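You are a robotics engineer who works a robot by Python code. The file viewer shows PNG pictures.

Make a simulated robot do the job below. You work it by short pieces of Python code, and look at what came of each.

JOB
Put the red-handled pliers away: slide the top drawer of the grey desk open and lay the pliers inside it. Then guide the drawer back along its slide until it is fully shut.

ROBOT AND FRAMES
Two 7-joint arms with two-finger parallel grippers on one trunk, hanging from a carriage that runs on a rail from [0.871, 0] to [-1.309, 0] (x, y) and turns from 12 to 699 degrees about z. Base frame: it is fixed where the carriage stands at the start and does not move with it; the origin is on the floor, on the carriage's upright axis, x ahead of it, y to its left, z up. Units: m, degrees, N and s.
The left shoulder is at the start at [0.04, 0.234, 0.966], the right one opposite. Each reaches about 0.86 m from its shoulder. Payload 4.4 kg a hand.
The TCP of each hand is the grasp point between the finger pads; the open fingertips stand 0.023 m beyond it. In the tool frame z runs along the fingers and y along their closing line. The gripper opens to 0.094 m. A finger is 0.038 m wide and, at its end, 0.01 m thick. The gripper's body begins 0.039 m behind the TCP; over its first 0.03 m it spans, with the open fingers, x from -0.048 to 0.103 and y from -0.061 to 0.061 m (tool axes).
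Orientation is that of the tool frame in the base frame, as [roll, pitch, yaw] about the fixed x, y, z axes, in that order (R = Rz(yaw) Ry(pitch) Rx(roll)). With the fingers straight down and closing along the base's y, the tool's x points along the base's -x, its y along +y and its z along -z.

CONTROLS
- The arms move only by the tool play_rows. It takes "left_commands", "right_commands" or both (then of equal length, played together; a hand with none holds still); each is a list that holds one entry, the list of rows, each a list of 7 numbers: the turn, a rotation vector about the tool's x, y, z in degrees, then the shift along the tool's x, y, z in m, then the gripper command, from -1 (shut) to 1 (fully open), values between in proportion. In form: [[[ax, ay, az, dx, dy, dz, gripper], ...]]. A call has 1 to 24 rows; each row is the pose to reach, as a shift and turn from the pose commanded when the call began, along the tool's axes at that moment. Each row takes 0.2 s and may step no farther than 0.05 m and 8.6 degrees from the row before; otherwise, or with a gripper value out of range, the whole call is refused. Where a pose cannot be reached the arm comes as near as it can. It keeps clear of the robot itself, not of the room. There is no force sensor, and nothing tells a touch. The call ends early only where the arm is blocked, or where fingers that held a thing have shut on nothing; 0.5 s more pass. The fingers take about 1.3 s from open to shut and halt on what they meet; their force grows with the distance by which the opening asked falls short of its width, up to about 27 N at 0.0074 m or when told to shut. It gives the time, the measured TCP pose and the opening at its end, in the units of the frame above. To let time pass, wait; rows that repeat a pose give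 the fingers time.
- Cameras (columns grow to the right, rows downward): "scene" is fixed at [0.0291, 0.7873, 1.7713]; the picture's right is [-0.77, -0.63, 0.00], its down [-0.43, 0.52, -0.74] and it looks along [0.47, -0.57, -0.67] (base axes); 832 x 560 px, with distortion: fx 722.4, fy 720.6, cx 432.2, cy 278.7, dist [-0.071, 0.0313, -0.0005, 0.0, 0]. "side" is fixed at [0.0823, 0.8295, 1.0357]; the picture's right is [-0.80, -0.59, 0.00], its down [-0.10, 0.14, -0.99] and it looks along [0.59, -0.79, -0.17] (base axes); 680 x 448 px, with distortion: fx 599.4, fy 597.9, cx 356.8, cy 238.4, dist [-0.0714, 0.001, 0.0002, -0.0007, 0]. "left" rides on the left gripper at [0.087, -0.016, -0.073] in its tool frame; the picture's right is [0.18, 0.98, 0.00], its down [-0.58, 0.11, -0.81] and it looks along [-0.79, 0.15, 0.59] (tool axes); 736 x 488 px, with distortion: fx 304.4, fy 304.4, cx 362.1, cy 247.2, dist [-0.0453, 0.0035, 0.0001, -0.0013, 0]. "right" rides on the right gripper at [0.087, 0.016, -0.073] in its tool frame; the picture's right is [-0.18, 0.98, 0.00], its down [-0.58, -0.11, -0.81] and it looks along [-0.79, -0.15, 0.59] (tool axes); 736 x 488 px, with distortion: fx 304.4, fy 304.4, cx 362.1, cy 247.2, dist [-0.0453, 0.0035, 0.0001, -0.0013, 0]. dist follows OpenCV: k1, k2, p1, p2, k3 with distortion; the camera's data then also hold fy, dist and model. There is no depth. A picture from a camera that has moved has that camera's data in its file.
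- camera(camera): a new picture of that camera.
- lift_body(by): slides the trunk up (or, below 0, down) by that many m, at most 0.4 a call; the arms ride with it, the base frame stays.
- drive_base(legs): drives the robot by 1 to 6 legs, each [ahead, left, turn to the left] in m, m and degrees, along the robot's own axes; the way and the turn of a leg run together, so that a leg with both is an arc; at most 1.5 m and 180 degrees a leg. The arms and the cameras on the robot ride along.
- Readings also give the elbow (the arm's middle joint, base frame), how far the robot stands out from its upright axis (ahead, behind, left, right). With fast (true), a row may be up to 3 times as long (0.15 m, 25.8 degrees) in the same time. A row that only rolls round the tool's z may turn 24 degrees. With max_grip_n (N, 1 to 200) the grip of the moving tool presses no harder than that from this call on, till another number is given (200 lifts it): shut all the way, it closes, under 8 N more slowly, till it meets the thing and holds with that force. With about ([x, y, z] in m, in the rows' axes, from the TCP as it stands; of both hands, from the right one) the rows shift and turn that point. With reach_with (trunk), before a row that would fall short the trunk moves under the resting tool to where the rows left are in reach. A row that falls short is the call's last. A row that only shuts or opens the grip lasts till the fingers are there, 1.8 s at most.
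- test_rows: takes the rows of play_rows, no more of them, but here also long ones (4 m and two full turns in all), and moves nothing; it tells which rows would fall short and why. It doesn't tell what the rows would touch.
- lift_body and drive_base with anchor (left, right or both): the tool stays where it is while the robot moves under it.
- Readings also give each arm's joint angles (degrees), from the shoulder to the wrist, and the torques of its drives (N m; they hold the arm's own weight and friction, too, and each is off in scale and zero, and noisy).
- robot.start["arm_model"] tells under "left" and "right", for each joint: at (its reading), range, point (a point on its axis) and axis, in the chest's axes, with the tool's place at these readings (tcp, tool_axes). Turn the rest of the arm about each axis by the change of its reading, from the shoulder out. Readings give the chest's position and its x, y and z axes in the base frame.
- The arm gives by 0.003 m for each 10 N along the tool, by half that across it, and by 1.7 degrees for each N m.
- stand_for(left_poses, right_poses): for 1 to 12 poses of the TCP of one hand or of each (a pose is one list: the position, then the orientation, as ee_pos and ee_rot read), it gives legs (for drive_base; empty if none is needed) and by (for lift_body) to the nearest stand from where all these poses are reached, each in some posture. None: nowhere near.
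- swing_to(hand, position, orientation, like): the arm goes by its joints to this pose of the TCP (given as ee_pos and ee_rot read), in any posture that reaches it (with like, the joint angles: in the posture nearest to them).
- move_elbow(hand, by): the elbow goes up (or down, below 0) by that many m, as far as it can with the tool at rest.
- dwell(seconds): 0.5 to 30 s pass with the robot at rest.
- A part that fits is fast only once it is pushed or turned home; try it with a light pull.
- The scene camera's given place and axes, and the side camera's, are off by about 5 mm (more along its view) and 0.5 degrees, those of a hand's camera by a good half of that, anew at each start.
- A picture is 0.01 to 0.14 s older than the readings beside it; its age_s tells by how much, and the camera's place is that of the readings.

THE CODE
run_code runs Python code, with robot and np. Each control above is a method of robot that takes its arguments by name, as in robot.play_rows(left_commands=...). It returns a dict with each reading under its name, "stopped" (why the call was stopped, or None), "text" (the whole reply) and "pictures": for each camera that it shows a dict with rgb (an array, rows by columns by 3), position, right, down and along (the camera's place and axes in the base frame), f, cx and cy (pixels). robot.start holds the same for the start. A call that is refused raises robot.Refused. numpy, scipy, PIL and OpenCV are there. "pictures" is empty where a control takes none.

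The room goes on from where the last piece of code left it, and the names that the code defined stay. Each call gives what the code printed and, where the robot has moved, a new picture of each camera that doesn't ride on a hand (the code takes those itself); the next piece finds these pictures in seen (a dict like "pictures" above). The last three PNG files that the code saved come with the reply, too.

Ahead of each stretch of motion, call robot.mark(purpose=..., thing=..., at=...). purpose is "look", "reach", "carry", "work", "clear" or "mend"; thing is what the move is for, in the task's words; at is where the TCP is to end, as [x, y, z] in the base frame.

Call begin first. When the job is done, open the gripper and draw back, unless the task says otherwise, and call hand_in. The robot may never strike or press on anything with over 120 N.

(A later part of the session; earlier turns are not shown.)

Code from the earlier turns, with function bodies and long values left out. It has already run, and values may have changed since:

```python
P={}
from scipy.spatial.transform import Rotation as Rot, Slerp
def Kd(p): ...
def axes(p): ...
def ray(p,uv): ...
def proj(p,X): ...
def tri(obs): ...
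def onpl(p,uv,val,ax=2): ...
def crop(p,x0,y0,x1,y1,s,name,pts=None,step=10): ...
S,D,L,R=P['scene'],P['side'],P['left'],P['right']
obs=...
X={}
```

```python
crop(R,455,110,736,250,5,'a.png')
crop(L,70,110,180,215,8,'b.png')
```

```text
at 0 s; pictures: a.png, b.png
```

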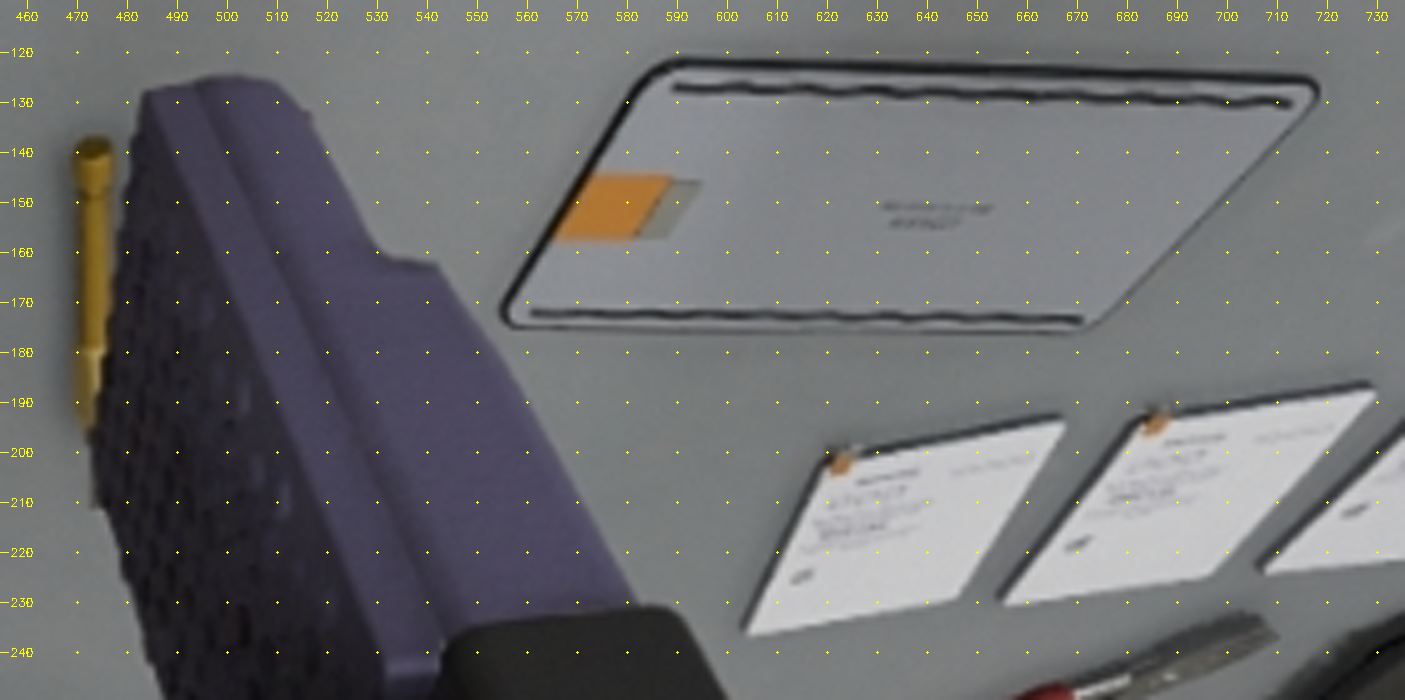

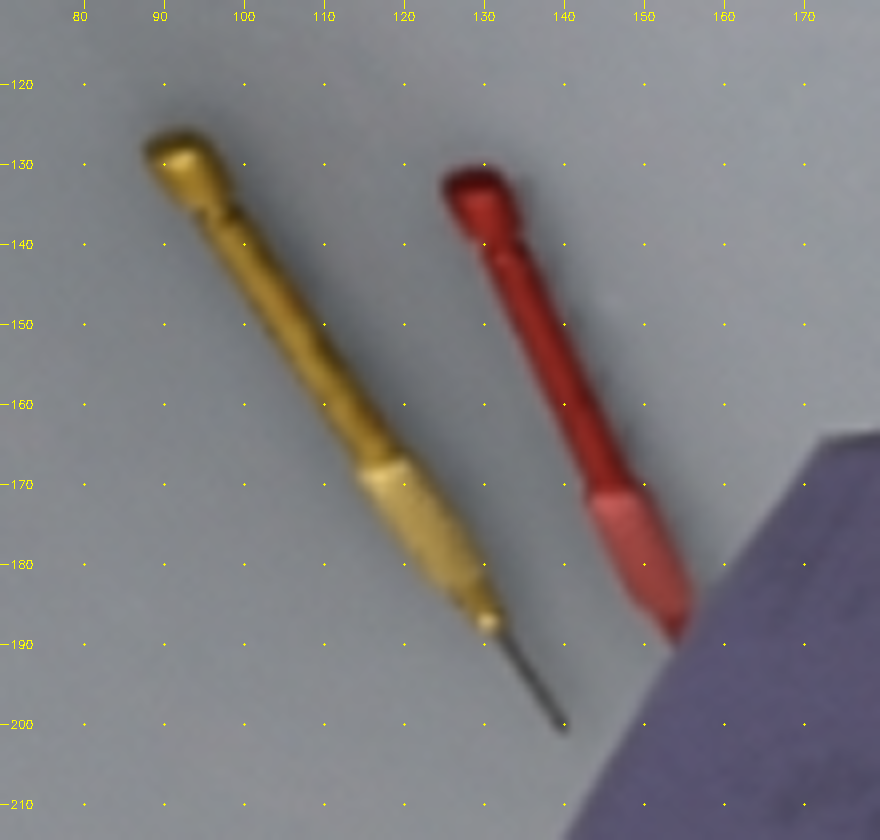

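```python
from scipy.optimize import least_squares
for c in P: P[c]['name']=c
obs.update({
'c1a':[(S,(321,289.6)),(D,(250.5,284.2)),(L,(288,254.8)),(R,(603.6,236.8))],
'c1b':[(S,(302.2,306.8)),(D,(229,291.8)),(L,(321.7,255.7)),(R,(646.3,229.2))],
'c1c':[(S,(333.8,322.4)),(D,(265.5,297.3)),(L,(318.8,226.3)),(R,(668,193.6))],
'c2a':[(S,(293.3,309.8)),(D,(220,292.8)),(L,(330.6,258.4)),(R,(655,230.8))],
'c2c':[(S,(302,345.6)),(D,(227.8,308.2)),(L,(369.8,233.3)),(R,(730.3,187.3))],
'c3b':[(S,(239.5,349)),(D,(152,311.2)),(L,(404.2,265.8))],
'c3c':[(S,(267.6,370.5)),(D,(184.5,320.6)),(L,(417.8,239.4))],
'm1':[(S,(328.8,297.3)),(D,(260.5,287)),(L,(290.9,245.4)),(R,(615,225))],
'm2':[(S,(300.2,318.6)),(D,(227,296.4)),(L,(336.6,250.1)),(R,(670,218.4))],
'm3':[(S,(270,341)),(D,(190,306.8)),(L,(380.8,254.3)),(R,(725.5,211.7))],
'pad':[(S,(261.3,385)),(D,(175,327.5)),(L,(438.6,235.2))],
'yel':[(D,(416.3,277)),(L,(91.5,128.3)),(R,(473.3,139.3))],
'yel2':[(D,(389.7,273.5)),(L,(117.3,168.3)),(R,(473.5,179.3))],
'f2L':[(S,(475.5,387.3)),(D,(427,428.8)),(R,(445.3,4.5)),(L,(188.5,6.3))],
'f2R':[(S,(507.3,356.3)),(D,(457.5,405.4)),(R,(365.6,21))],
})
obs['footL']=[(S,(479.8,334.8)),(D,(429,343.7)),(L,(140.7,48)),(R,(470.3,49.3))]
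obs['footR']=[(S,(514,303.6)),(D,(460,326)),(L,(36.5,32.7)),(R,(367.3,68.7))]
cams=['scene','side','left','right']
def corr(p,d):
    q=dict(p);A=axes(p)
    A2=Rot.from_rotvec(d[:3]).as_matrix().T@A
    q['right'],q['down'],q['along']=A2
    q['position']=np.array(p['position'])+A.T@d[3:]
    return q
flat=['card','card2','c1a','c1b','c1c','c2a','c2c','c3b','c3c','m1','m2','m3']
def BA(obs,loose=('hendA','hendB','tip','tape','yel','yel2')):
    ks=list(obs)
    x0=np.r_[np.zeros(24),np.concatenate([tri(obs[k])[0] for k in ks])]
    def res(x):
        d={c:x[6*i:6*i+6] for i,c in enumerate(cams)}
        Y={k:x[24+3*i:27+3*i] for i,k in enumerate(ks)}
        r=[];cache={}
        for k in ks:
            for p,uv in obs[k]:
                if id(p) not in cache: cache[id(p)]=corr(p,d[p['name']])
                r+=list((proj(cache[id(p)],Y[k])-uv)/(1.2 if k in loose else .4))
        for c in cams:
            s=1 if c in('scene','side') else .55
            r+=list(d[c][:3]/np.radians(.4*s))+list(d[c][3:]/(np.array([.004,.004,.007])*s))
        zm=np.mean([Y[k][2] for k in flat]); r+=[(Y[k][2]-zm)/.0003 for k in flat]
        r+=[(Y['footL'][2]-Y['footR'][2])/.0003,(Y['f2L'][2]-Y['f2R'][2])/.0003]
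        r+=list((Y['footL']-Y['f2L'])[:2]/.0005)+list((Y['footR']-Y['f2R'])[:2]/.0005)
        return np.array(r)
    s=least_squares(res,x0,loss='soft_l1',x_scale=.003,f_scale=2)
    C=np.sqrt(np.diag(np.linalg.inv(s.jac.T@s.jac)))
    d={c:s.x[6*i:6*i+6] for i,c in enumerate(cams)}
    Y={k:s.x[24+3*i:27+3*i] for i,k in enumerate(ks)}
    print('rms',np.sqrt(np.mean(s.fun**2)))
    for c in cams: print(c,np.degrees(d[c][:3]),d[c][3:])
    for i,k in enumerate(ks): print(k,Y[k],C[24+3*i:27+3*i])
    return d,Y
dc,X=BA(obs)
def cc(p,name=None): return corr(p,dc[name or p['name']])
Sc,Dc,Lc,Rc=[cc(p) for p in (S,D,L,R)]
zh=X['footL'][2]
print('handle mid',onpl(Rc,(416,21.5),zh),onpl(Lc,(71,3.5),zh),tri([(Rc,(416,21.5)),(Lc,(71,3.5))]))
for uv in [(380,32),(455,19),(416,16.5),(416,27)]: print(onpl(Rc,uv,zh))
zt=X['corner'][2]
print('edge',[onpl(Lc,uv,zt) for uv in [(10,64.5),(368,122),(730,190)]],[onpl(Rc,uv,zt) for uv in [(480,79),(730,45)]])
xf=X['footL'][0]+.002
for uv in [(387.6,413),(388.5,321),(486,348.5),(489,277)]: print('front',onpl(Dc,uv,xf,0))
```

```text
rms 0.46074545344912354
scene [ 0.1773  0.514  -0.8387] [ 0.0034  0.0005 -0.0005]
side [ 0.0533 -0.167   0.0185] [ 0.0004  0.0004 -0.0025]
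left [0.2747 0.0248 0.0989] [-0.0003  0.001   0.0027]
right [-0.0895 -0.1094  0.1537] [ 0.0004 -0.0002 -0.0004]
rivet [0.9232 0.2367 0.7686] [0.0036 0.0022 0.0028]
hendA [0.9868 0.1593 0.7634] [0.0043 0.0025 0.0032]
hendB [1.0078 0.1818 0.7632] [0.0044 0.0026 0.0033]
tip [0.9038 0.2565 0.7678] [0.0038 0.0025 0.003 ]
footL [ 0.6176 -0.1213  0.644 ] [0.0027 0.0019 0.0032]
footR [ 0.6173 -0.2494  0.6441] [0.0028 0.0023 0.0032]
corner [ 0.5971 -0.3975  0.7583] [0.003  0.0031 0.0033]
tape [1.0635 0.2186 0.7771] [0.0047 0.0028 0.0033]
card [0.8765 0.239  0.7632] [0.0034 0.0022 0.0027]
card2 [0.8742 0.2224 0.7632] [0.0034 0.0022 0.0027]
c1a [0.8805 0.0843 0.763 ] [0.0034 0.002  0.0027]
c1b [0.8719 0.1445 0.7631] [0.0033 0.002  0.0027]
c1c [0.7928 0.1331 0.7629] [0.003  0.0019 0.0027]
c2a [0.8783 0.161  0.7632] [0.0034 0.0021 0.0027]
c2c [0.7946 0.216  0.763 ] [0.003  0.002  0.0027]
c3b [0.8773 0.2998 0.7631] [0.0034 0.0023 0.0027]
c3c [0.7962 0.2995 0.763 ] [0.0031 0.0022 0.0027]
m1 [0.8513 0.089  0.763 ] [0.0033 0.002  0.0027]
m2 [0.8507 0.1685 0.763 ] [0.0033 0.002  0.0027]
m3 [0.8494 0.2477 0.763 ] [0.0033 0.0022 0.0027]
pad [0.7786 0.3296 0.7634] [0.003  0.0023 0.0027]
yel [ 0.661  -0.1406  0.764 ] [0.003  0.0021 0.003 ]
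yel2 [ 0.7191 -0.1353  0.7646] [0.0033 0.0022 0.0031]
f2L [ 0.6176 -0.1213  0.4673] [0.0028 0.002  0.004 ]
f2R [ 0.6172 -0.2495  0.4673] [0.0029 0.0023 0.004 ]
handle mid [ 0.5763 -0.1851  0.644 ] [ 0.5771 -0.1876  0.644 ] (array([ 0.5757, -0.1854,  0.6469]), [array([0. , 0.3]), array([-0.1, -0.3])])
[ 0.5795 -0.2273  0.644 ]
[ 0.5816 -0.1411  0.644 ]
[ 0.5714 -0.1848  0.644 ]
[ 0.5819 -0.1855  0.644 ]
edge [array([ 0.5997, -0.1947,  0.7583]), array([0.6038, 0.1748, 0.7583]), array([0.599 , 0.7282, 0.7583])] [array([ 0.5976, -0.1389,  0.7583]), array([0.6008, 0.0852, 0.7583])]
front [0.6196 0.0161 0.5551]
front [0.6196 0.0164 0.7239]
front [ 0.6196 -0.3895  0.5531]
front [ 0.6196 -0.3894  0.7218]
at 0 s; pictures: none, as the robot has not moved
```

```python
print('panel foot',onpl(Sc,(532,411),0),onpl(Sc,(600,352),0),onpl(Sc,(675,287),0))
print('shelf device',tri([(Sc,(655,177)),(Dc,(573,245))]))
print('lamp base',tri([(Sc,(392,181)),(Dc,(323,238))]), 'lamp joint',tri([(Sc,(376,80)),(Dc,(308,135))]))
print('bottle cap',tri([(Sc,(340,215)),(Dc,(274,217))]))
print('stool',tri([(Sc,(688,303)),(Dc,(631,369))]))
print('scale',[onpl(Sc,uv,.78) for uv in [(225,337),(163,291),(155,388)]])
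print('organiser top',[onpl(Sc,uv,1.1) for uv in [(97,279),(44,237)]],onpl(Sc,(146,406),.76))
o,v=ray(Sc,(473,90)); print('lamp head ray',[o+v*t for t in (1.1,1.2,1.3,1.4,1.5)])
AM=robot.start['arm_model']
def fk(h,q,full=False):
    m=AM[h];Rm=np.eye(3);t=np.zeros(3);pts=[]
    for i in range(7):
        a=np.array(m['axis'][i]);p=np.array(m['point'][i])
        pts.append(Rm@p+t)
        Ri=Rot.from_rotvec(a/np.linalg.norm(a)*np.radians(q[i]-m['at'][i])).as_matrix()
        t=t+Rm@(p-Ri@p);Rm=Rm@Ri
    pos=Rm@np.array(m['tcp'])+t;Rt=Rm@np.array(m['tool_axes']).T
    return (pos,Rt,np.array(pts)) if full else (pos,Rt)
def ik(h,pos,Rt,q0,chest,w=.0003):
    rg=np.array(AM[h]['range']);q0=np.clip(q0,rg[:,0]+.01,rg[:,1]-.01)
    def f(q):
        p,Rr=fk(h,q);return np.r_[(p+chest-pos)*10,Rot.from_matrix(Rr@Rt.T).as_rotvec()*2,(q-q0)*w]
    s=least_squares(f,q0,bounds=(rg[:,0],rg[:,1]))
    return s.x,np.linalg.norm(s.fun[:3])/10,np.degrees(np.linalg.norm(s.fun[3:6])/2)
def frame(z,y):
    z=np.array(z,float);z/=np.linalg.norm(z);y=np.array(y,float);y-=z*(y@z);y/=np.linalg.norm(y)
    return np.c_[np.cross(y,z),y,z]
def rpy(Rm): return Rot.from_matrix(Rm).as_euler('xyz',degrees=True)
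def Rof(e): return Rot.from_euler('xyz',e,degrees=True).as_matrix()
st=robot.start
H=np.array([.576,-.185,.644])
for bx in (0,.12,.25):
  for tilt in (0,20,30):
    for sg in (1,-1):
        t=np.radians(tilt);Rh=frame([np.cos(t),0,-np.sin(t)],[0,0,sg])
        chest=np.array([bx,0,.966]);q=np.array(st['right_joint angles'])
        p0=np.array(st['right_ee_pos']);R0=Rof(st['right_ee_rot']);sl=Slerp([0,1],Rot.from_matrix([R0,Rh]))
        pre=H-Rh[:,2]*.08;me=0
        for s in np.linspace(0,1,9):
            q,e,er=ik('right',p0+(pre-p0)*s,sl(s).as_matrix(),q,chest);me=max(me,e)
        q1,e1,_=ik('right',H,Rh,q,chest);q=q1
        for s in (.33,.66,1): q,e2,_=ik('right',H-[.2*s,0,0],Rh,q,chest)
        print(bx,tilt,sg,np.round([me,e1,e2],3),q1.round(0),q.round(0),(fk('right',q1,1)[2][3]+chest).round(2),(fk('right',q,1)[2][3]+chest).round(2))
crop(S,520,0,832,560,2,'a.png',step=40)
```

```text
panel foot [ 0.64   -0.4843  0.    ] [ 0.603  -0.8358  0.    ] [ 0.5522 -1.3013 -0.    ]
shelf device (array([ 0.5552, -0.7849,  0.7432]), [array([0.8, 0.3]), array([-0.8, -0.1])])
lamp base (array([ 1.0103, -0.2798,  0.7858]), [array([0.2, 0. ]), array([-0.1, -0. ])]) lamp joint (array([ 1.0536, -0.2805,  1.0355]), [array([-0.3,  0. ]), array([0.3, 0. ])])
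bottle cap (array([ 0.9214, -0.0226,  0.8734]), [array([-0.1,  0. ]), array([0.1, 0. ])])
stool (array([ 0.3671, -0.7421,  0.4436]), [array([-0.8, -0.4]), array([0.9, 0.2])])
scale [array([0.9077, 0.3052, 0.78  ]), array([1.1047, 0.3065, 0.78  ]), array([0.9029, 0.4646, 0.78  ])]
organiser top [array([0.8477, 0.5073, 1.1   ]), array([0.9935, 0.5085, 1.1   ])] [0.8981 0.4925 0.76  ]
lamp head ray [array([ 0.5956, -0.0111,  1.2706]), array([ 0.6474, -0.0836,  1.2251]), array([ 0.6992, -0.156 ,  1.1796]), array([ 0.7509, -0.2284,  1.1341]), array([ 0.8027, -0.3009,  1.0886])]
0 0 1 [0. 0. 0.] [ 15.  27. -40. 101. -54. -41. 172.] [-15.  31. -36. 127. -69. -46. 172.] [ 0.15 -0.38  0.64] [-0.02 -0.41  0.64]
0 0 -1 [0. 0. 0.] [  76.   33. -129.  101.  -31.  -84.   41.] [  67.   36. -137.  127.  -47. -113.   30.] [ 0.35 -0.42  0.87] [ 0.32 -0.44  0.82]
0 20 1 [0. 0. 0.] [ 32.  38. -59. 107. -19. -59. 165.] [ 12.  47. -64. 135. -38. -75. 169.] [ 0.22 -0.44  0.71] [ 0.11 -0.49  0.7 ]
0 20 -1 [0. 0. 0.] [  73.   39. -115.  107.  -13.  -69.   24.] [  63.   45. -123.  135.  -29.  -97.   22.] [ 0.33 -0.45  0.87] [ 0.28 -0.48  0.82]
0 30 1 [0. 0. 0.] [ 39.  39. -64. 108.  -4. -64. 162.] [ 21.  49. -70. 138. -23. -82. 169.] [ 0.25 -0.45  0.74] [ 0.15 -0.5   0.72]
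0 30 -1 [0. 0. 0.] [  72.   41. -108.  108.    0.  -65.   13.] [  61.   48. -115.  138.  -17.  -92.   17.] [ 0.32 -0.46  0.87] [ 0.27 -0.49  0.82]
0.12 0 1 [0.027 0.    0.005] [ -3.  29. -36. 119. -60. -44. 169.] [-49.  -1.  -9. 137. -90.  -5. 172.] [ 0.17 -0.4   0.63] [-0.1  -0.22  0.7 ]
0.12 0 -1 [0.016 0.    0.   ] [  67.   40. -126.  119.  -42.  -97.   31.] [  43.   43. -129.  135.  -72. -115.   13.] [ 0.43 -0.45  0.83] [ 0.34 -0.47  0.74]
0.12 20 1 [0.026 0.    0.001] [ 22.  45. -63. 126. -28. -70. 169.] [ -4.  50. -71. 144. -58. -81. 172.] [ 0.28 -0.48  0.71] [ 0.15 -0.5   0.7 ]
0.12 20 -1 [0.016 0.    0.001] [  73.   42. -125.  126.  -20.  -87.   28.] [  51.   42. -132.  144.  -48. -115.   17.] [ 0.44 -0.47  0.86] [ 0.37 -0.47  0.76]
0.12 30 1 [0.02  0.    0.016] [ 31.  47. -68. 127. -13. -75. 168.] [  4.  50. -77. 144. -48. -86. 172.] [ 0.31 -0.49  0.73] [ 0.19 -0.5   0.7 ]
0.12 30 -1 [0.013 0.    0.017] [  71.   46. -117.  127.   -8.  -81.   20.] [  53.   41. -131.  144.  -37. -113.   21.] [ 0.42 -0.48  0.86] [ 0.38 -0.46  0.77]
0.25 0 1 [0.098 0.    0.017] [-38.  -6.  -6. 131. -16.  -4.  98.] [  14.   42. -123.  136.  -99. -115.  172.] [ 0.09 -0.19  0.65] [ 0.35 -0.47  0.68]
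0.25 0 -1 [0.093 0.    0.   ] [  58.   39. -134.  131.  -56. -115.   23.] [  17.   44. -125.  134.  -98. -115.    2.] [ 0.54 -0.45  0.79] [ 0.36 -0.48  0.69]
0.25 20 1 [0.107 0.    0.005] [-35.  -2.  -9. 140. -15. -36.  97.] [-66.  24. -28. 144. -89. -36. 172.] [ 0.1  -0.21  0.64] [-0.02 -0.37  0.8 ]
0.25 20 -1 [0.087 0.    0.   ] [  54.   47. -121.  140.  -38. -102.   17.] [  18.   45. -127.  144.  -79. -115.    2.] [ 0.5  -0.49  0.79] [ 0.36 -0.48  0.69]
0.25 30 1 [0.116 0.    0.017] [-32. -11.  -5. 143.  -6. -51.  83.] [-66.  24. -28. 144. -80. -38. 166.] [ 0.12 -0.16  0.64] [-0.02 -0.37  0.8 ]
0.25 30 -1 [0.086 0.    0.017] [  57.   48. -119.  143.  -24.  -99.   17.] [  18.   44. -125.  144.  -72. -115.    4.] [ 0.51 -0.49  0.8 ] [ 0.36 -0.48  0.69]
at 0 s; pictures: a.png
```

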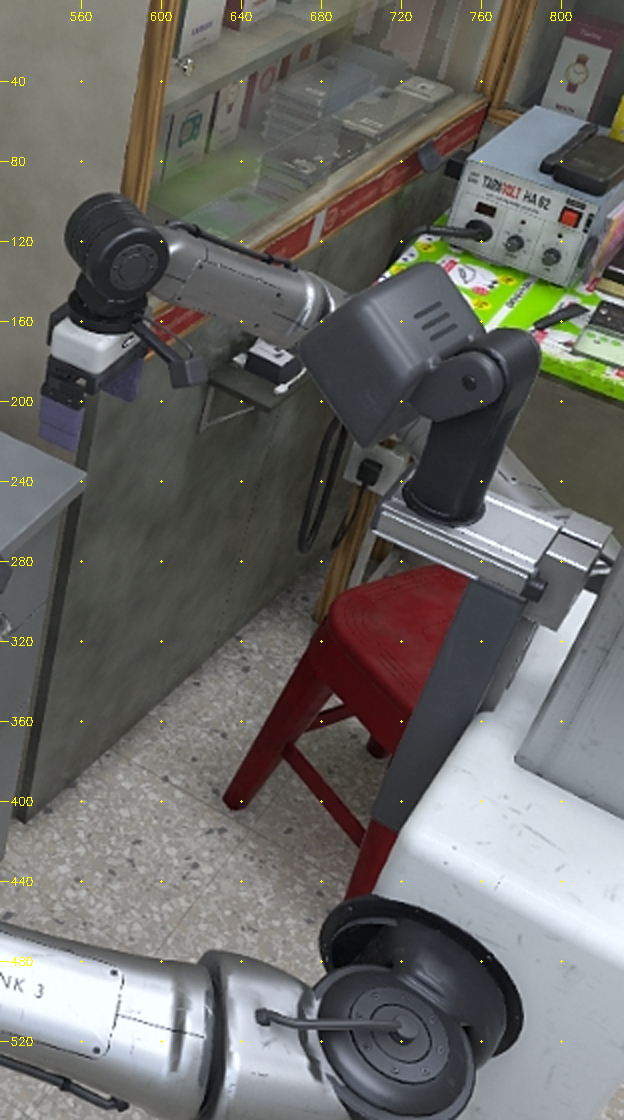

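```python
ax_p=(X['hendA']+X['hendB'])/2-X['tip'];ax_p[2]=0;Lp=np.linalg.norm(ax_p);ax_p/=Lp
G=X['tip']+ax_p*.065;G[2]=.785
Rg=frame([0,0,-1],[-ax_p[1],ax_p[0],0]);print(G,rpy(Rg),Lp)
def Rhandle(tilt): t=np.radians(tilt);return frame([np.cos(t),0,-np.sin(t)],[0,0,-1])
Rp=frame([0,0,-1],[1,0,0]);PL=np.array([.5,-.14,.595])
Rh=Rhandle(25)
pose=lambda p,Rm:[float(v) for v in np.r_[p,rpy(Rm)]]
print(robot.stand_for(left_poses=[pose(G,Rg),pose(PL,Rp),pose(PL+[0,0,.25],Rp)],right_poses=[pose(H,Rh),pose(H-[.25,0,0],Rh)])['text'])
def path_ik(h,way,q,bx,hd,lift,n=5):
    Rb=Rot.from_euler('z',hd,degrees=True).as_matrix();c=np.array([bx,0,.966+lift]);out=[]
    p0,R0=fk(h,q);p0=Rb@p0+c;R0=Rb@R0
    for p1,R1 in way:
        sl=Slerp([0,1],Rot.from_matrix([R0,R1]));me=0
        for s in np.linspace(0,1,n+1)[1:]:
            q,e,er=ik(h,Rb.T@(p0+(p1-p0)*s-c),Rb.T@sl(s).as_matrix(),q,np.zeros(3));me=max(me,e+er*.002)
        out.append((round(me,3),q.round(0),(Rb@fk(h,q,1)[2][3]+c).round(2)));p0,R0=p1,R1
    return out
for bx,hd,lift in [(.28,0,.2),(.27,0,.15),(.22,-15,.15),(.15,-30,.12)]:
    print('---',bx,hd,lift)
    for o in path_ik('right',[(H,Rh),(H-[.25,0,0],Rh)],np.array([72,40,-112,107,-6,-67,18.]),bx,hd,lift): print('R',*o)
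    for o in path_ik('left',[(G,Rg),(G+[-.03,0,.1],Rg),(PL+[0,0,.25],Rp),(PL,Rp)],np.array(st['left_joint angles']),bx,hd,lift): print('L',*o)
def relrow(p0,R0,p,Rm,g): return [float(v) for v in np.r_[Rot.from_matrix(R0.T@Rm).as_rotvec(degrees=True),R0.T@(p-p0),g]]
p0=np.array(st['right_ee_pos']);R0=Rof(st['right_ee_rot'])
r=robot.test_rows(right_commands=[[relrow(p0,R0,H-Rh[:,2]*.08,Rh,0),relrow(p0,R0,H,Rh,0),relrow(p0,R0,H-[.25,0,0],Rh,0)]]);print(r)
```

```text
[0.9517 0.2125 0.785 ] [180.       0.     137.4314] 0.12695797202321107
legs: [[0.3003, -0.0001, 0.0], [0.0, 0.0, -15.0]]
by: 0.1
--- 0.28 0 0.2
R 0.0 [  39.   36. -125.  107.  -41.  -92.   37.] [ 0.51 -0.43  0.91]
R 0.0 [  13.   32. -133.  105.  -61. -115.   36.] [ 0.38 -0.41  0.84]
L 0.0 [ 69.  19. -84.  46.  76. -75. -15.] [0.66 0.33 1.04]
L 0.0 [ 75.  30. -83.  69.  78. -85.  -4.] [0.65 0.39 1.08]
L 0.0 [  62.   -8. -100.  112.   63.  -95.   31.] [0.64 0.15 0.99]
L 0.0 [  44.   -9. -117.   78.   46.  -69.   17.] [0.57 0.15 0.89]
--- 0.27 0 0.15
R 0.0 [  44.   39. -125.  116.  -40.  -94.   32.] [ 0.51 -0.45  0.88]
R 0.0 [  13.   37. -131.  116.  -67. -115.   27.] [ 0.36 -0.44  0.81]
L 0.0 [ 73.  21. -83.  49.  77. -80. -14.] [0.66 0.34 1.01]
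L 0.0 [ 79.  29. -81.  68.  80. -90.  -4.] [0.65 0.39 1.06]
L 0.0 [ 68.  -8. -95. 114.  70. -97.  32.] [0.65 0.15 0.98]
L 0.0 [  50.   -8. -116.   87.   50.  -73.   20.] [0.58 0.16 0.87]
--- 0.22 -15 0.15
R 0.0 [  51.   29. -122.  107.  -33.  -77.   26.] [ 0.4  -0.46  0.89]
R 0.0 [  31.   36. -136.  120.  -60. -101.   24.] [ 0.29 -0.47  0.83]
L 0.0 [ 70.  38. -80.  53.  79. -79. -13.] [0.66 0.34 1.02]
L 0.0 [ 77.  47. -78.  71.  81. -89.  -4.] [0.65 0.39 1.06]
L 0.0 [ 69.   8. -91. 118.  70. -97.  35.] [0.66 0.14 0.98]
L 0.0 [  51.    6. -108.   91.   48.  -73.   23.] [0.6  0.15 0.87]
--- 0.15 -30 0.12
R 0.0 [  59.   14. -118.   95.  -24.  -60.   19.] [ 0.3  -0.43  0.88]
R 0.0 [  46.   31. -132.  123.  -48.  -84.   17.] [ 0.18 -0.49  0.84]
L 0.0 [ 70.  54. -76.  48.  83. -80. -19.] [0.65 0.31 1.01]
L 0.0 [ 77.  63. -75.  66.  83. -90. -10.] [0.63 0.36 1.05]
L 0.0 [ 72.  27. -84. 124.  75. -96.  35.] [0.66 0.14 0.98]
L 0.0 [ 52.  24. -99.  99.  50. -74.  24.] [0.6  0.15 0.87]
{'stopped': None, 'text': 'every row is in reach', 'every row is in reach': '', 'pictures': {}}
at 0 s; pictures: scene, side
```

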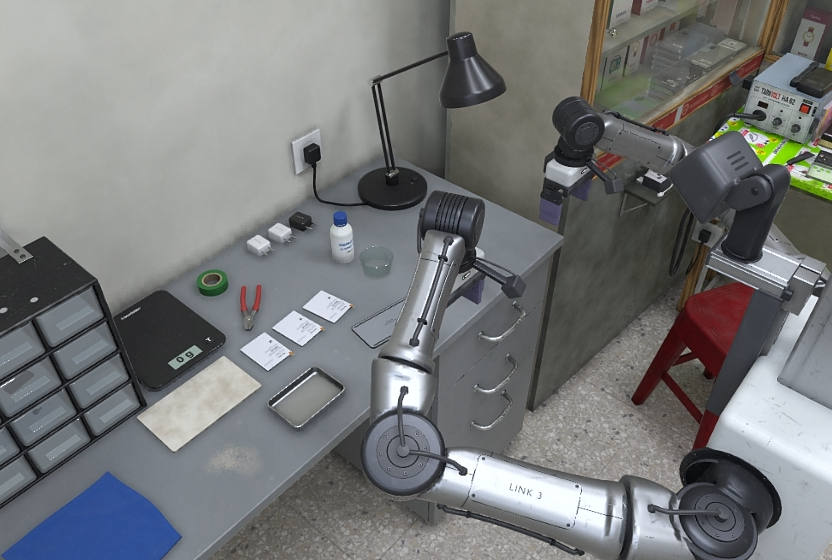

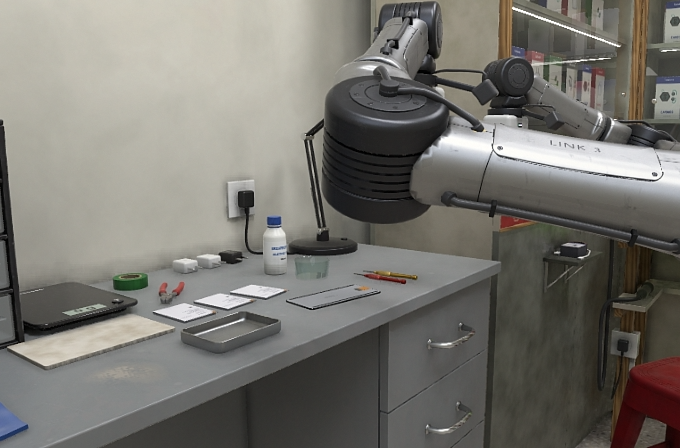

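```python
cmd={h:[np.array(st[h+'_ee_pos'],float),Rof(st[h+'_ee_rot']),1.0] for h in('left','right')}
gof=lambda w: w/.094*2-1
def bez(pts,s):
    pts=[np.array(p,float) for p in pts]
    while len(pts)>1: pts=[a+(b-a)*s for a,b in zip(pts[:-1],pts[1:])]
    return pts[0]
def ease(n): return (1-np.cos(np.linspace(0,np.pi,n+1)[1:]))/2
def seg(start,pts,R1=None,g1=None,n=12,rot_by=1.,rot_from=0.):
    p0,R0,g0=start;R1=R0 if R1 is None else R1;g1=g0 if g1 is None else g1
    sl=Slerp([0,1],Rot.from_matrix([R0,R1]));out=[]
    for i,s in enumerate(ease(n)):
        u=np.clip(((i+1)/n-rot_from)/(rot_by-rot_from),0,1);u=(1-np.cos(np.pi*u))/2
        out.append([bez([p0]+list(pts),s),sl(u).as_matrix(),g0+(g1-g0)*min(1,(i+1)/(.6*n))])
    return out
def steps(h,tr):
    a=[cmd[h]]+tr
    return max(np.linalg.norm(x[0]-y[0]) for x,y in zip(a[:-1],a[1:])),max(np.degrees(Rot.from_matrix(x[1].T@y[1]).magnitude()) for x,y in zip(a[:-1],a[1:]))
def show(r,hs=('left','right')):
    print('t',r['time_s'],'stopped',r['stopped'],'base',r['robot x, y, heading'],'chest',r['chest position'])
    for h in hs: print(h,r[h+'_ee_pos'],r[h+'_ee_rot'],'open',r[h+'_opening'],'err',(np.array(r[h+'_ee_pos'])-cmd[h][0]).round(4),'\n   q',r[h+'_joint angles'],'tq',r[h+'_joint torques'],'elbow',r[h+'_elbow'])
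def play(left=None,right=None,**kw):
    global last
    for h,tr in(('left',left),('right',right)):
        if tr: kw[h+'_commands']=[[relrow(cmd[h][0],cmd[h][1],*w) for w in tr]]
    last=r=robot.play_rows(**kw)
    for h,tr in(('left',left),('right',right)):
        if tr: cmd[h]=list(tr[-1])
    show(r,[h for h,tr in(('left',left),('right',right)) if tr])
    if r['stopped']: print(r['text'])
    return r
def snap(c):
    p=robot.camera(camera=c)['pictures'][c];p['name']=c;return p
import itertools
def handpts(p,Rm,g):
    w=(g+1)/2*.047
    b=[((-.019,.019),(-w-.012,w+.012),(-.039,.023)),((-.048,.103),(-.061,.061),(-.069,-.039)),((-.05,.05),(-.08,.08),(-.13,-.05)),((.06,.12),(-.045,.045),(-.11,-.05))]
    return np.array([p+Rm@np.array(c) for x in b for c in itertools.product(*x)])
H=np.array([.5765,-.1853,.6445])
pre=H-Rh[:,2]*.07
tr=seg(cmd['right'],[[.47,-.22,.86],pre-Rh[:,2]*.09,pre],Rh,gof(.045),n=22)
print(steps('right',tr))
for w in tr[::2]:
    hp=handpts(*w);low=hp[hp[:,2]<.80];print(w[0].round(3),low[:,0].max().round(3) if len(low) else None)
print(robot.test_rows(right_commands=[[relrow(cmd['right'][0],cmd['right'][1],*w) for w in tr]])['text'])
# lamp head
o1,a=ray(Lc,(42,426));_,b=ray(Lc,(1,450));nrm=np.cross(a,b);o,v=ray(Sc,(447,53));print('lamp neck',o+v*((o1-o)@nrm)/(v@nrm))
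```

```text
(np.float64(0.02639815516251169), np.float64(7.598160502877686))
[ 0.532 -0.241  0.978] None
[ 0.525 -0.238  0.963] None
[ 0.511 -0.233  0.935] None
[ 0.495 -0.225  0.894] None
[ 0.479 -0.215  0.846] None
[ 0.469 -0.205  0.796] 0.487
[ 0.467 -0.196  0.751] 0.511
[ 0.475 -0.19   0.716] 0.517
[ 0.488 -0.187  0.693] 0.528
[ 0.503 -0.186  0.68 ] 0.54
[ 0.512 -0.185  0.675] 0.547
every row is in reach
lamp neck [ 0.8559 -0.2802  1.1586]
at 0 s; pictures: scene, side
```

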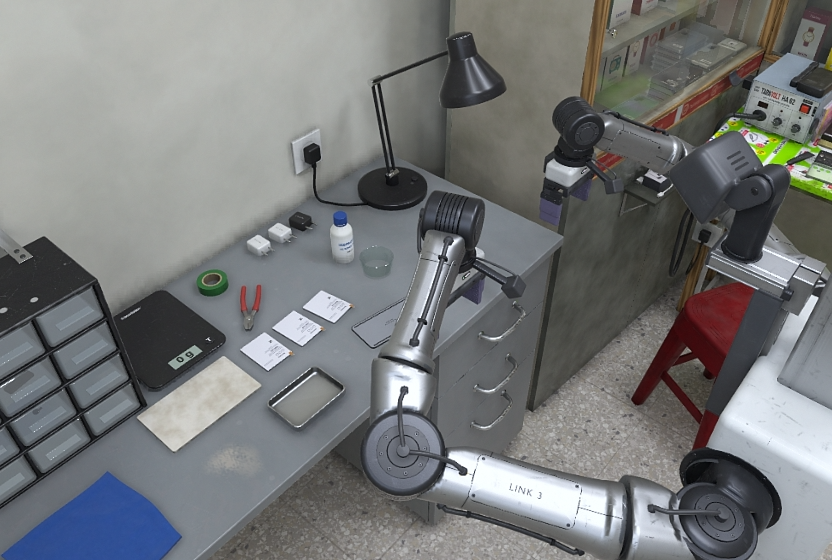

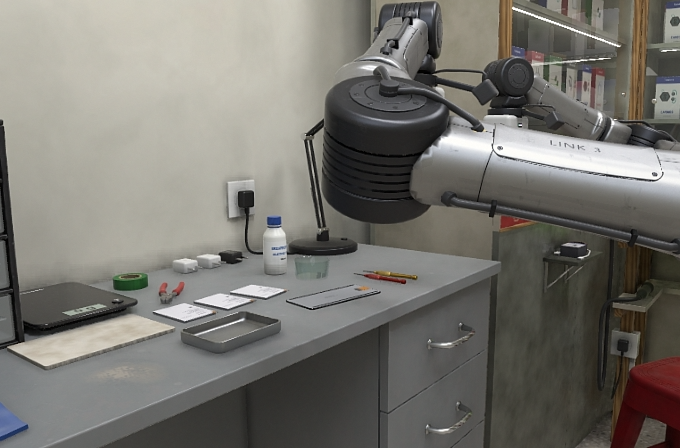

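```python
robot.mark(purpose='reach',thing='handle of the top drawer',at=H.tolist())
r=play(right=tr)
R1=snap('right')
crop(cc(R1),0,0,736,488,2,'a.png',pts=[H,X['footL'],X['footR'],X['f2L'],X['f2R']],step=40)
print(proj(cc(R1),[H,X['footL'],X['footR'],X['f2L'],X['f2R']]))
```

```text
t 4.7 stopped None base [-0.0013, -0.0006, -0.1] chest [-0.0004, -0.0019, 0.966]
right [0.5124, -0.1846, 0.6735] [-115.2, 0.1, -90.0] open 0.0459 err [-0.0007  0.0007 -0.0006] 
   q [83.9, 41.0, -125.2, 121.6, -5.4, -77.4, 27.2] tq [18.51, -0.23, 6.08, 1.85, -0.71, -0.54, -0.16] elbow [0.3337, -0.4601, 0.9151]
[[ 359.8171  125.9512]
 [ 354.5558  176.2156]
 [ 294.9014  -38.9236]
 [ 539.0193   91.5192]
 [ 593.6928 -130.7956]]
at 5 s; pictures: scene, side, a.png
```

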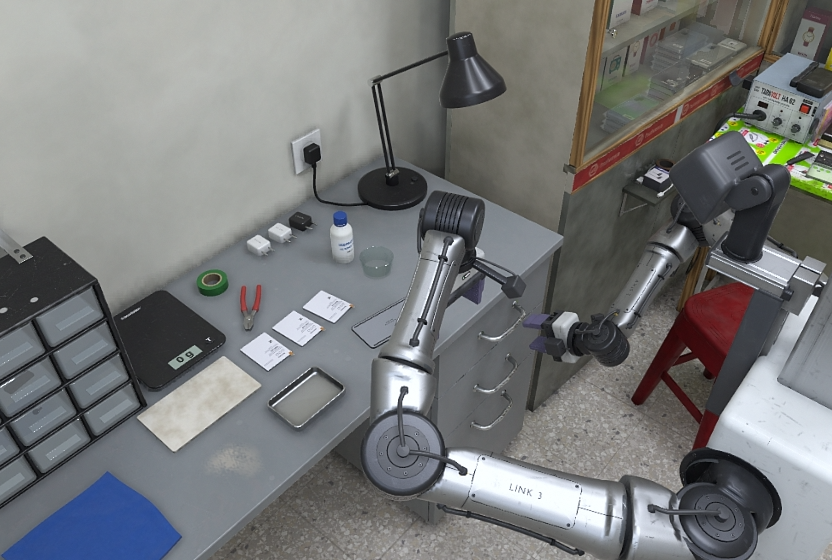

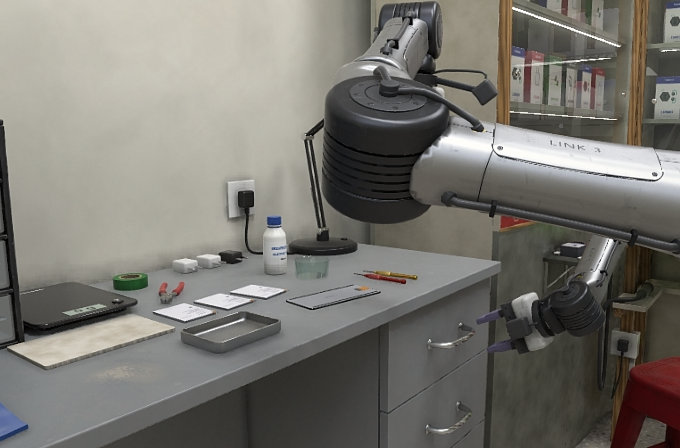

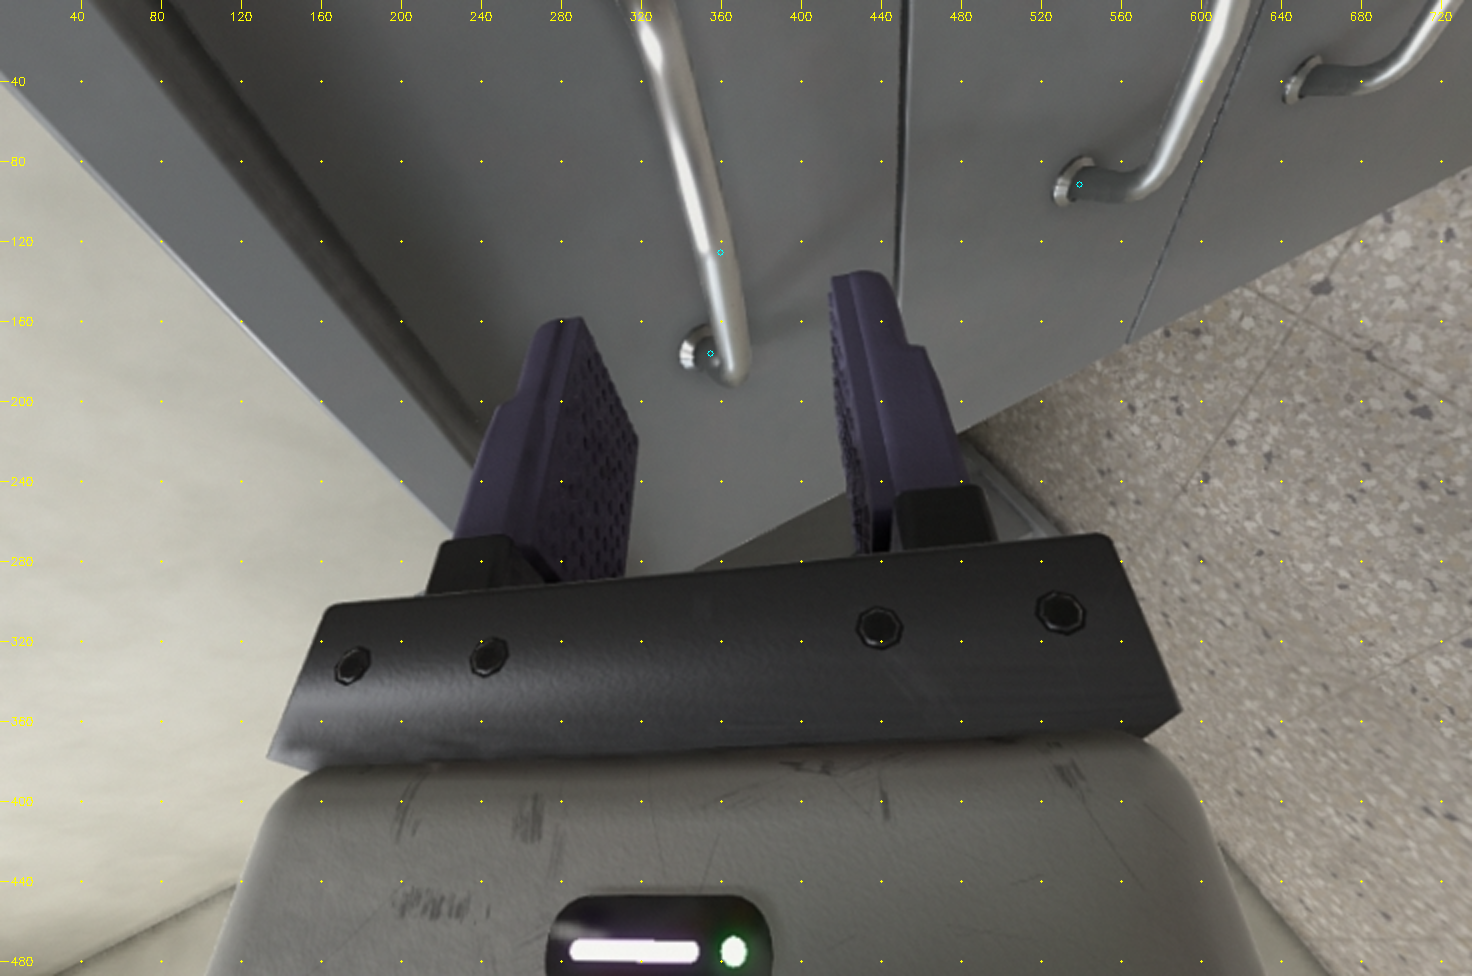

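```python
H=np.array([.5770,-.1853,.6452])
tr=seg(cmd['right'],[H],n=7)
tr+=[[H.copy(),Rh,-1.]]
r=play(right=tr)
R2=snap('right')
crop(cc(R2),0,0,736,488,2,'a.png',pts=[H,X['footL'],X['f2L']],step=40)
```

```text
t 7.5 stopped None base [-0.0013, -0.0006, -0.1] chest [0.0006, 0.0004, 0.967]
right [0.5774, -0.1845, 0.6462] [-114.8, 0.3, -90.1] open 0.0115 err [0.0004 0.0008 0.001 ] 
   q [81.9, 36.8, -123.6, 107.3, -4.8, -67.6, 28.5] tq [18.69, 0.31, 5.49, 0.94, -0.48, -0.45, -0.4] elbow [0.3504, -0.4399, 0.9048]
at 8 s; pictures: scene, side, a.png
```

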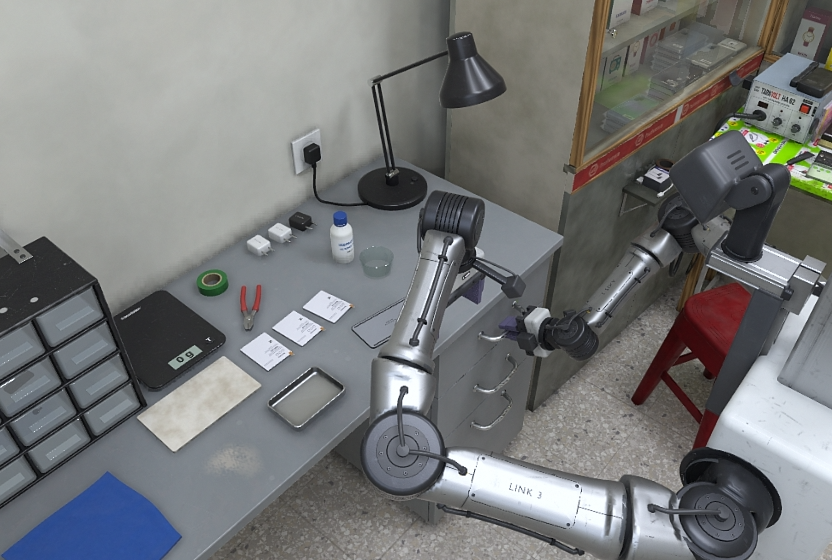

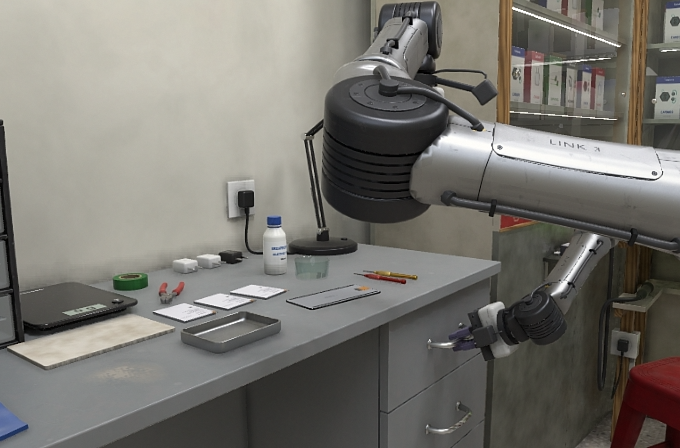

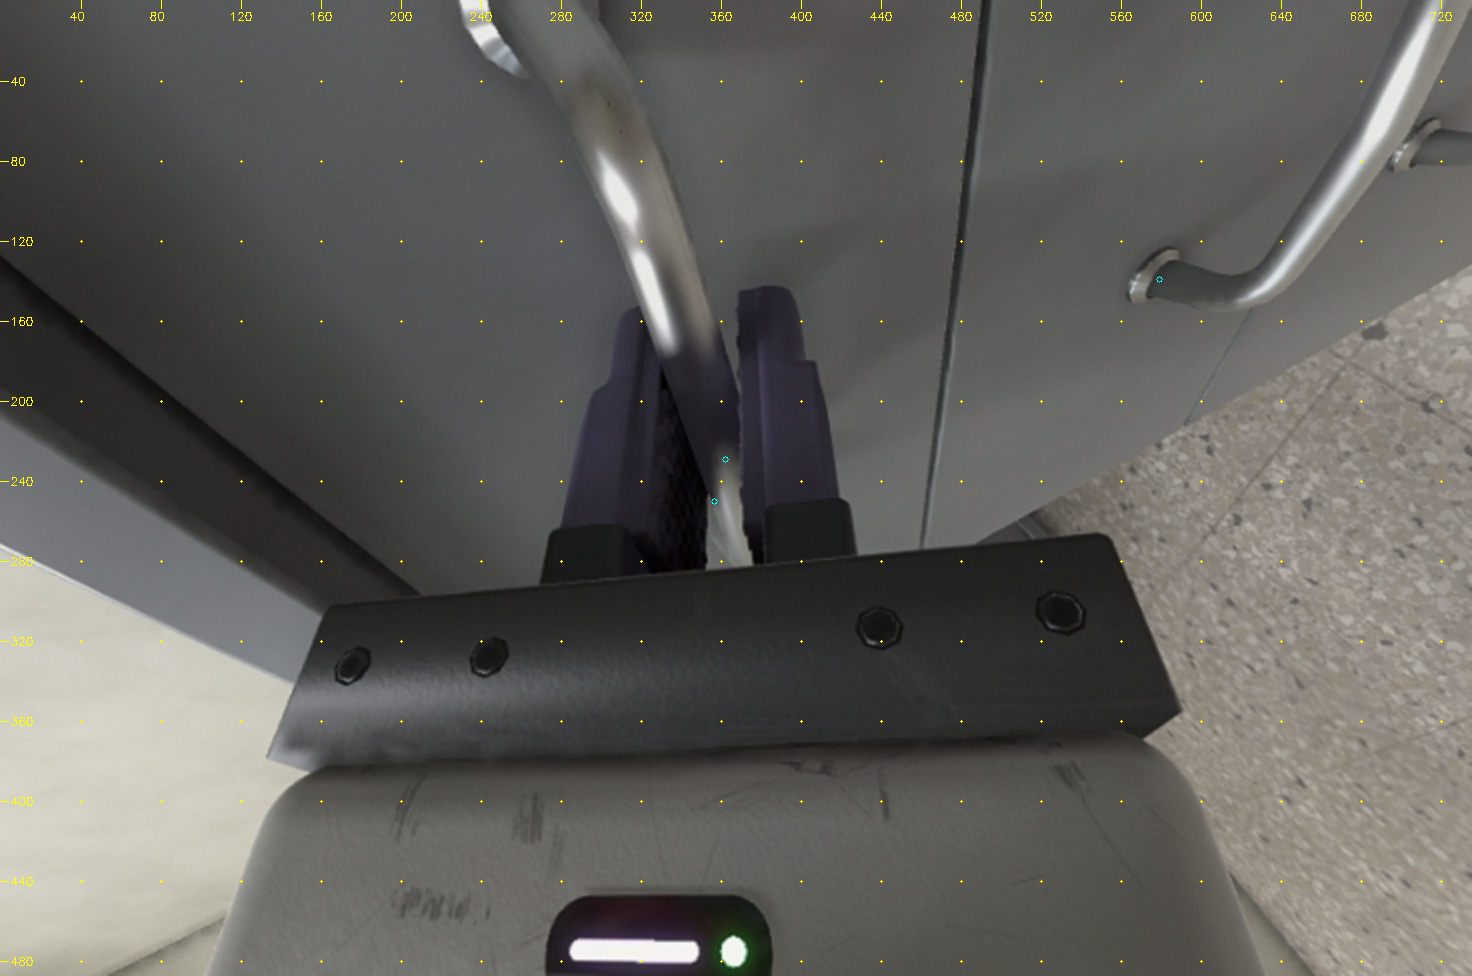

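```python
HO=H-[.23,0,0]
robot.mark(purpose='work',thing='top drawer (slide it open)',at=HO.tolist())
r=play(right=seg(cmd['right'],[HO],n=18))
R3=snap('right');L3=snap('left')
crop(cc(R3),0,0,736,488,2,'a.png',pts=[HO],step=40)
crop(cc(L3),0,0,736,488,2,'b.png',step=40)
```

```text
t 11.4 stopped None base [-0.0013, -0.0006, -0.1] chest [0.0017, 0.0, 0.9658]
right [0.3504, -0.1841, 0.6455] [-114.7, 0.3, -90.2] open 0.0115 err [0.0034 0.0012 0.0003] 
   q [58.4, 47.1, -119.6, 139.6, -27.9, -98.4, 18.3] tq [9.24, 2.85, 0.89, 5.4, 0.29, -0.34, -0.39] elbow [0.2694, -0.4916, 0.8086]
at 11 s; pictures: scene, side, a.png, b.png
```

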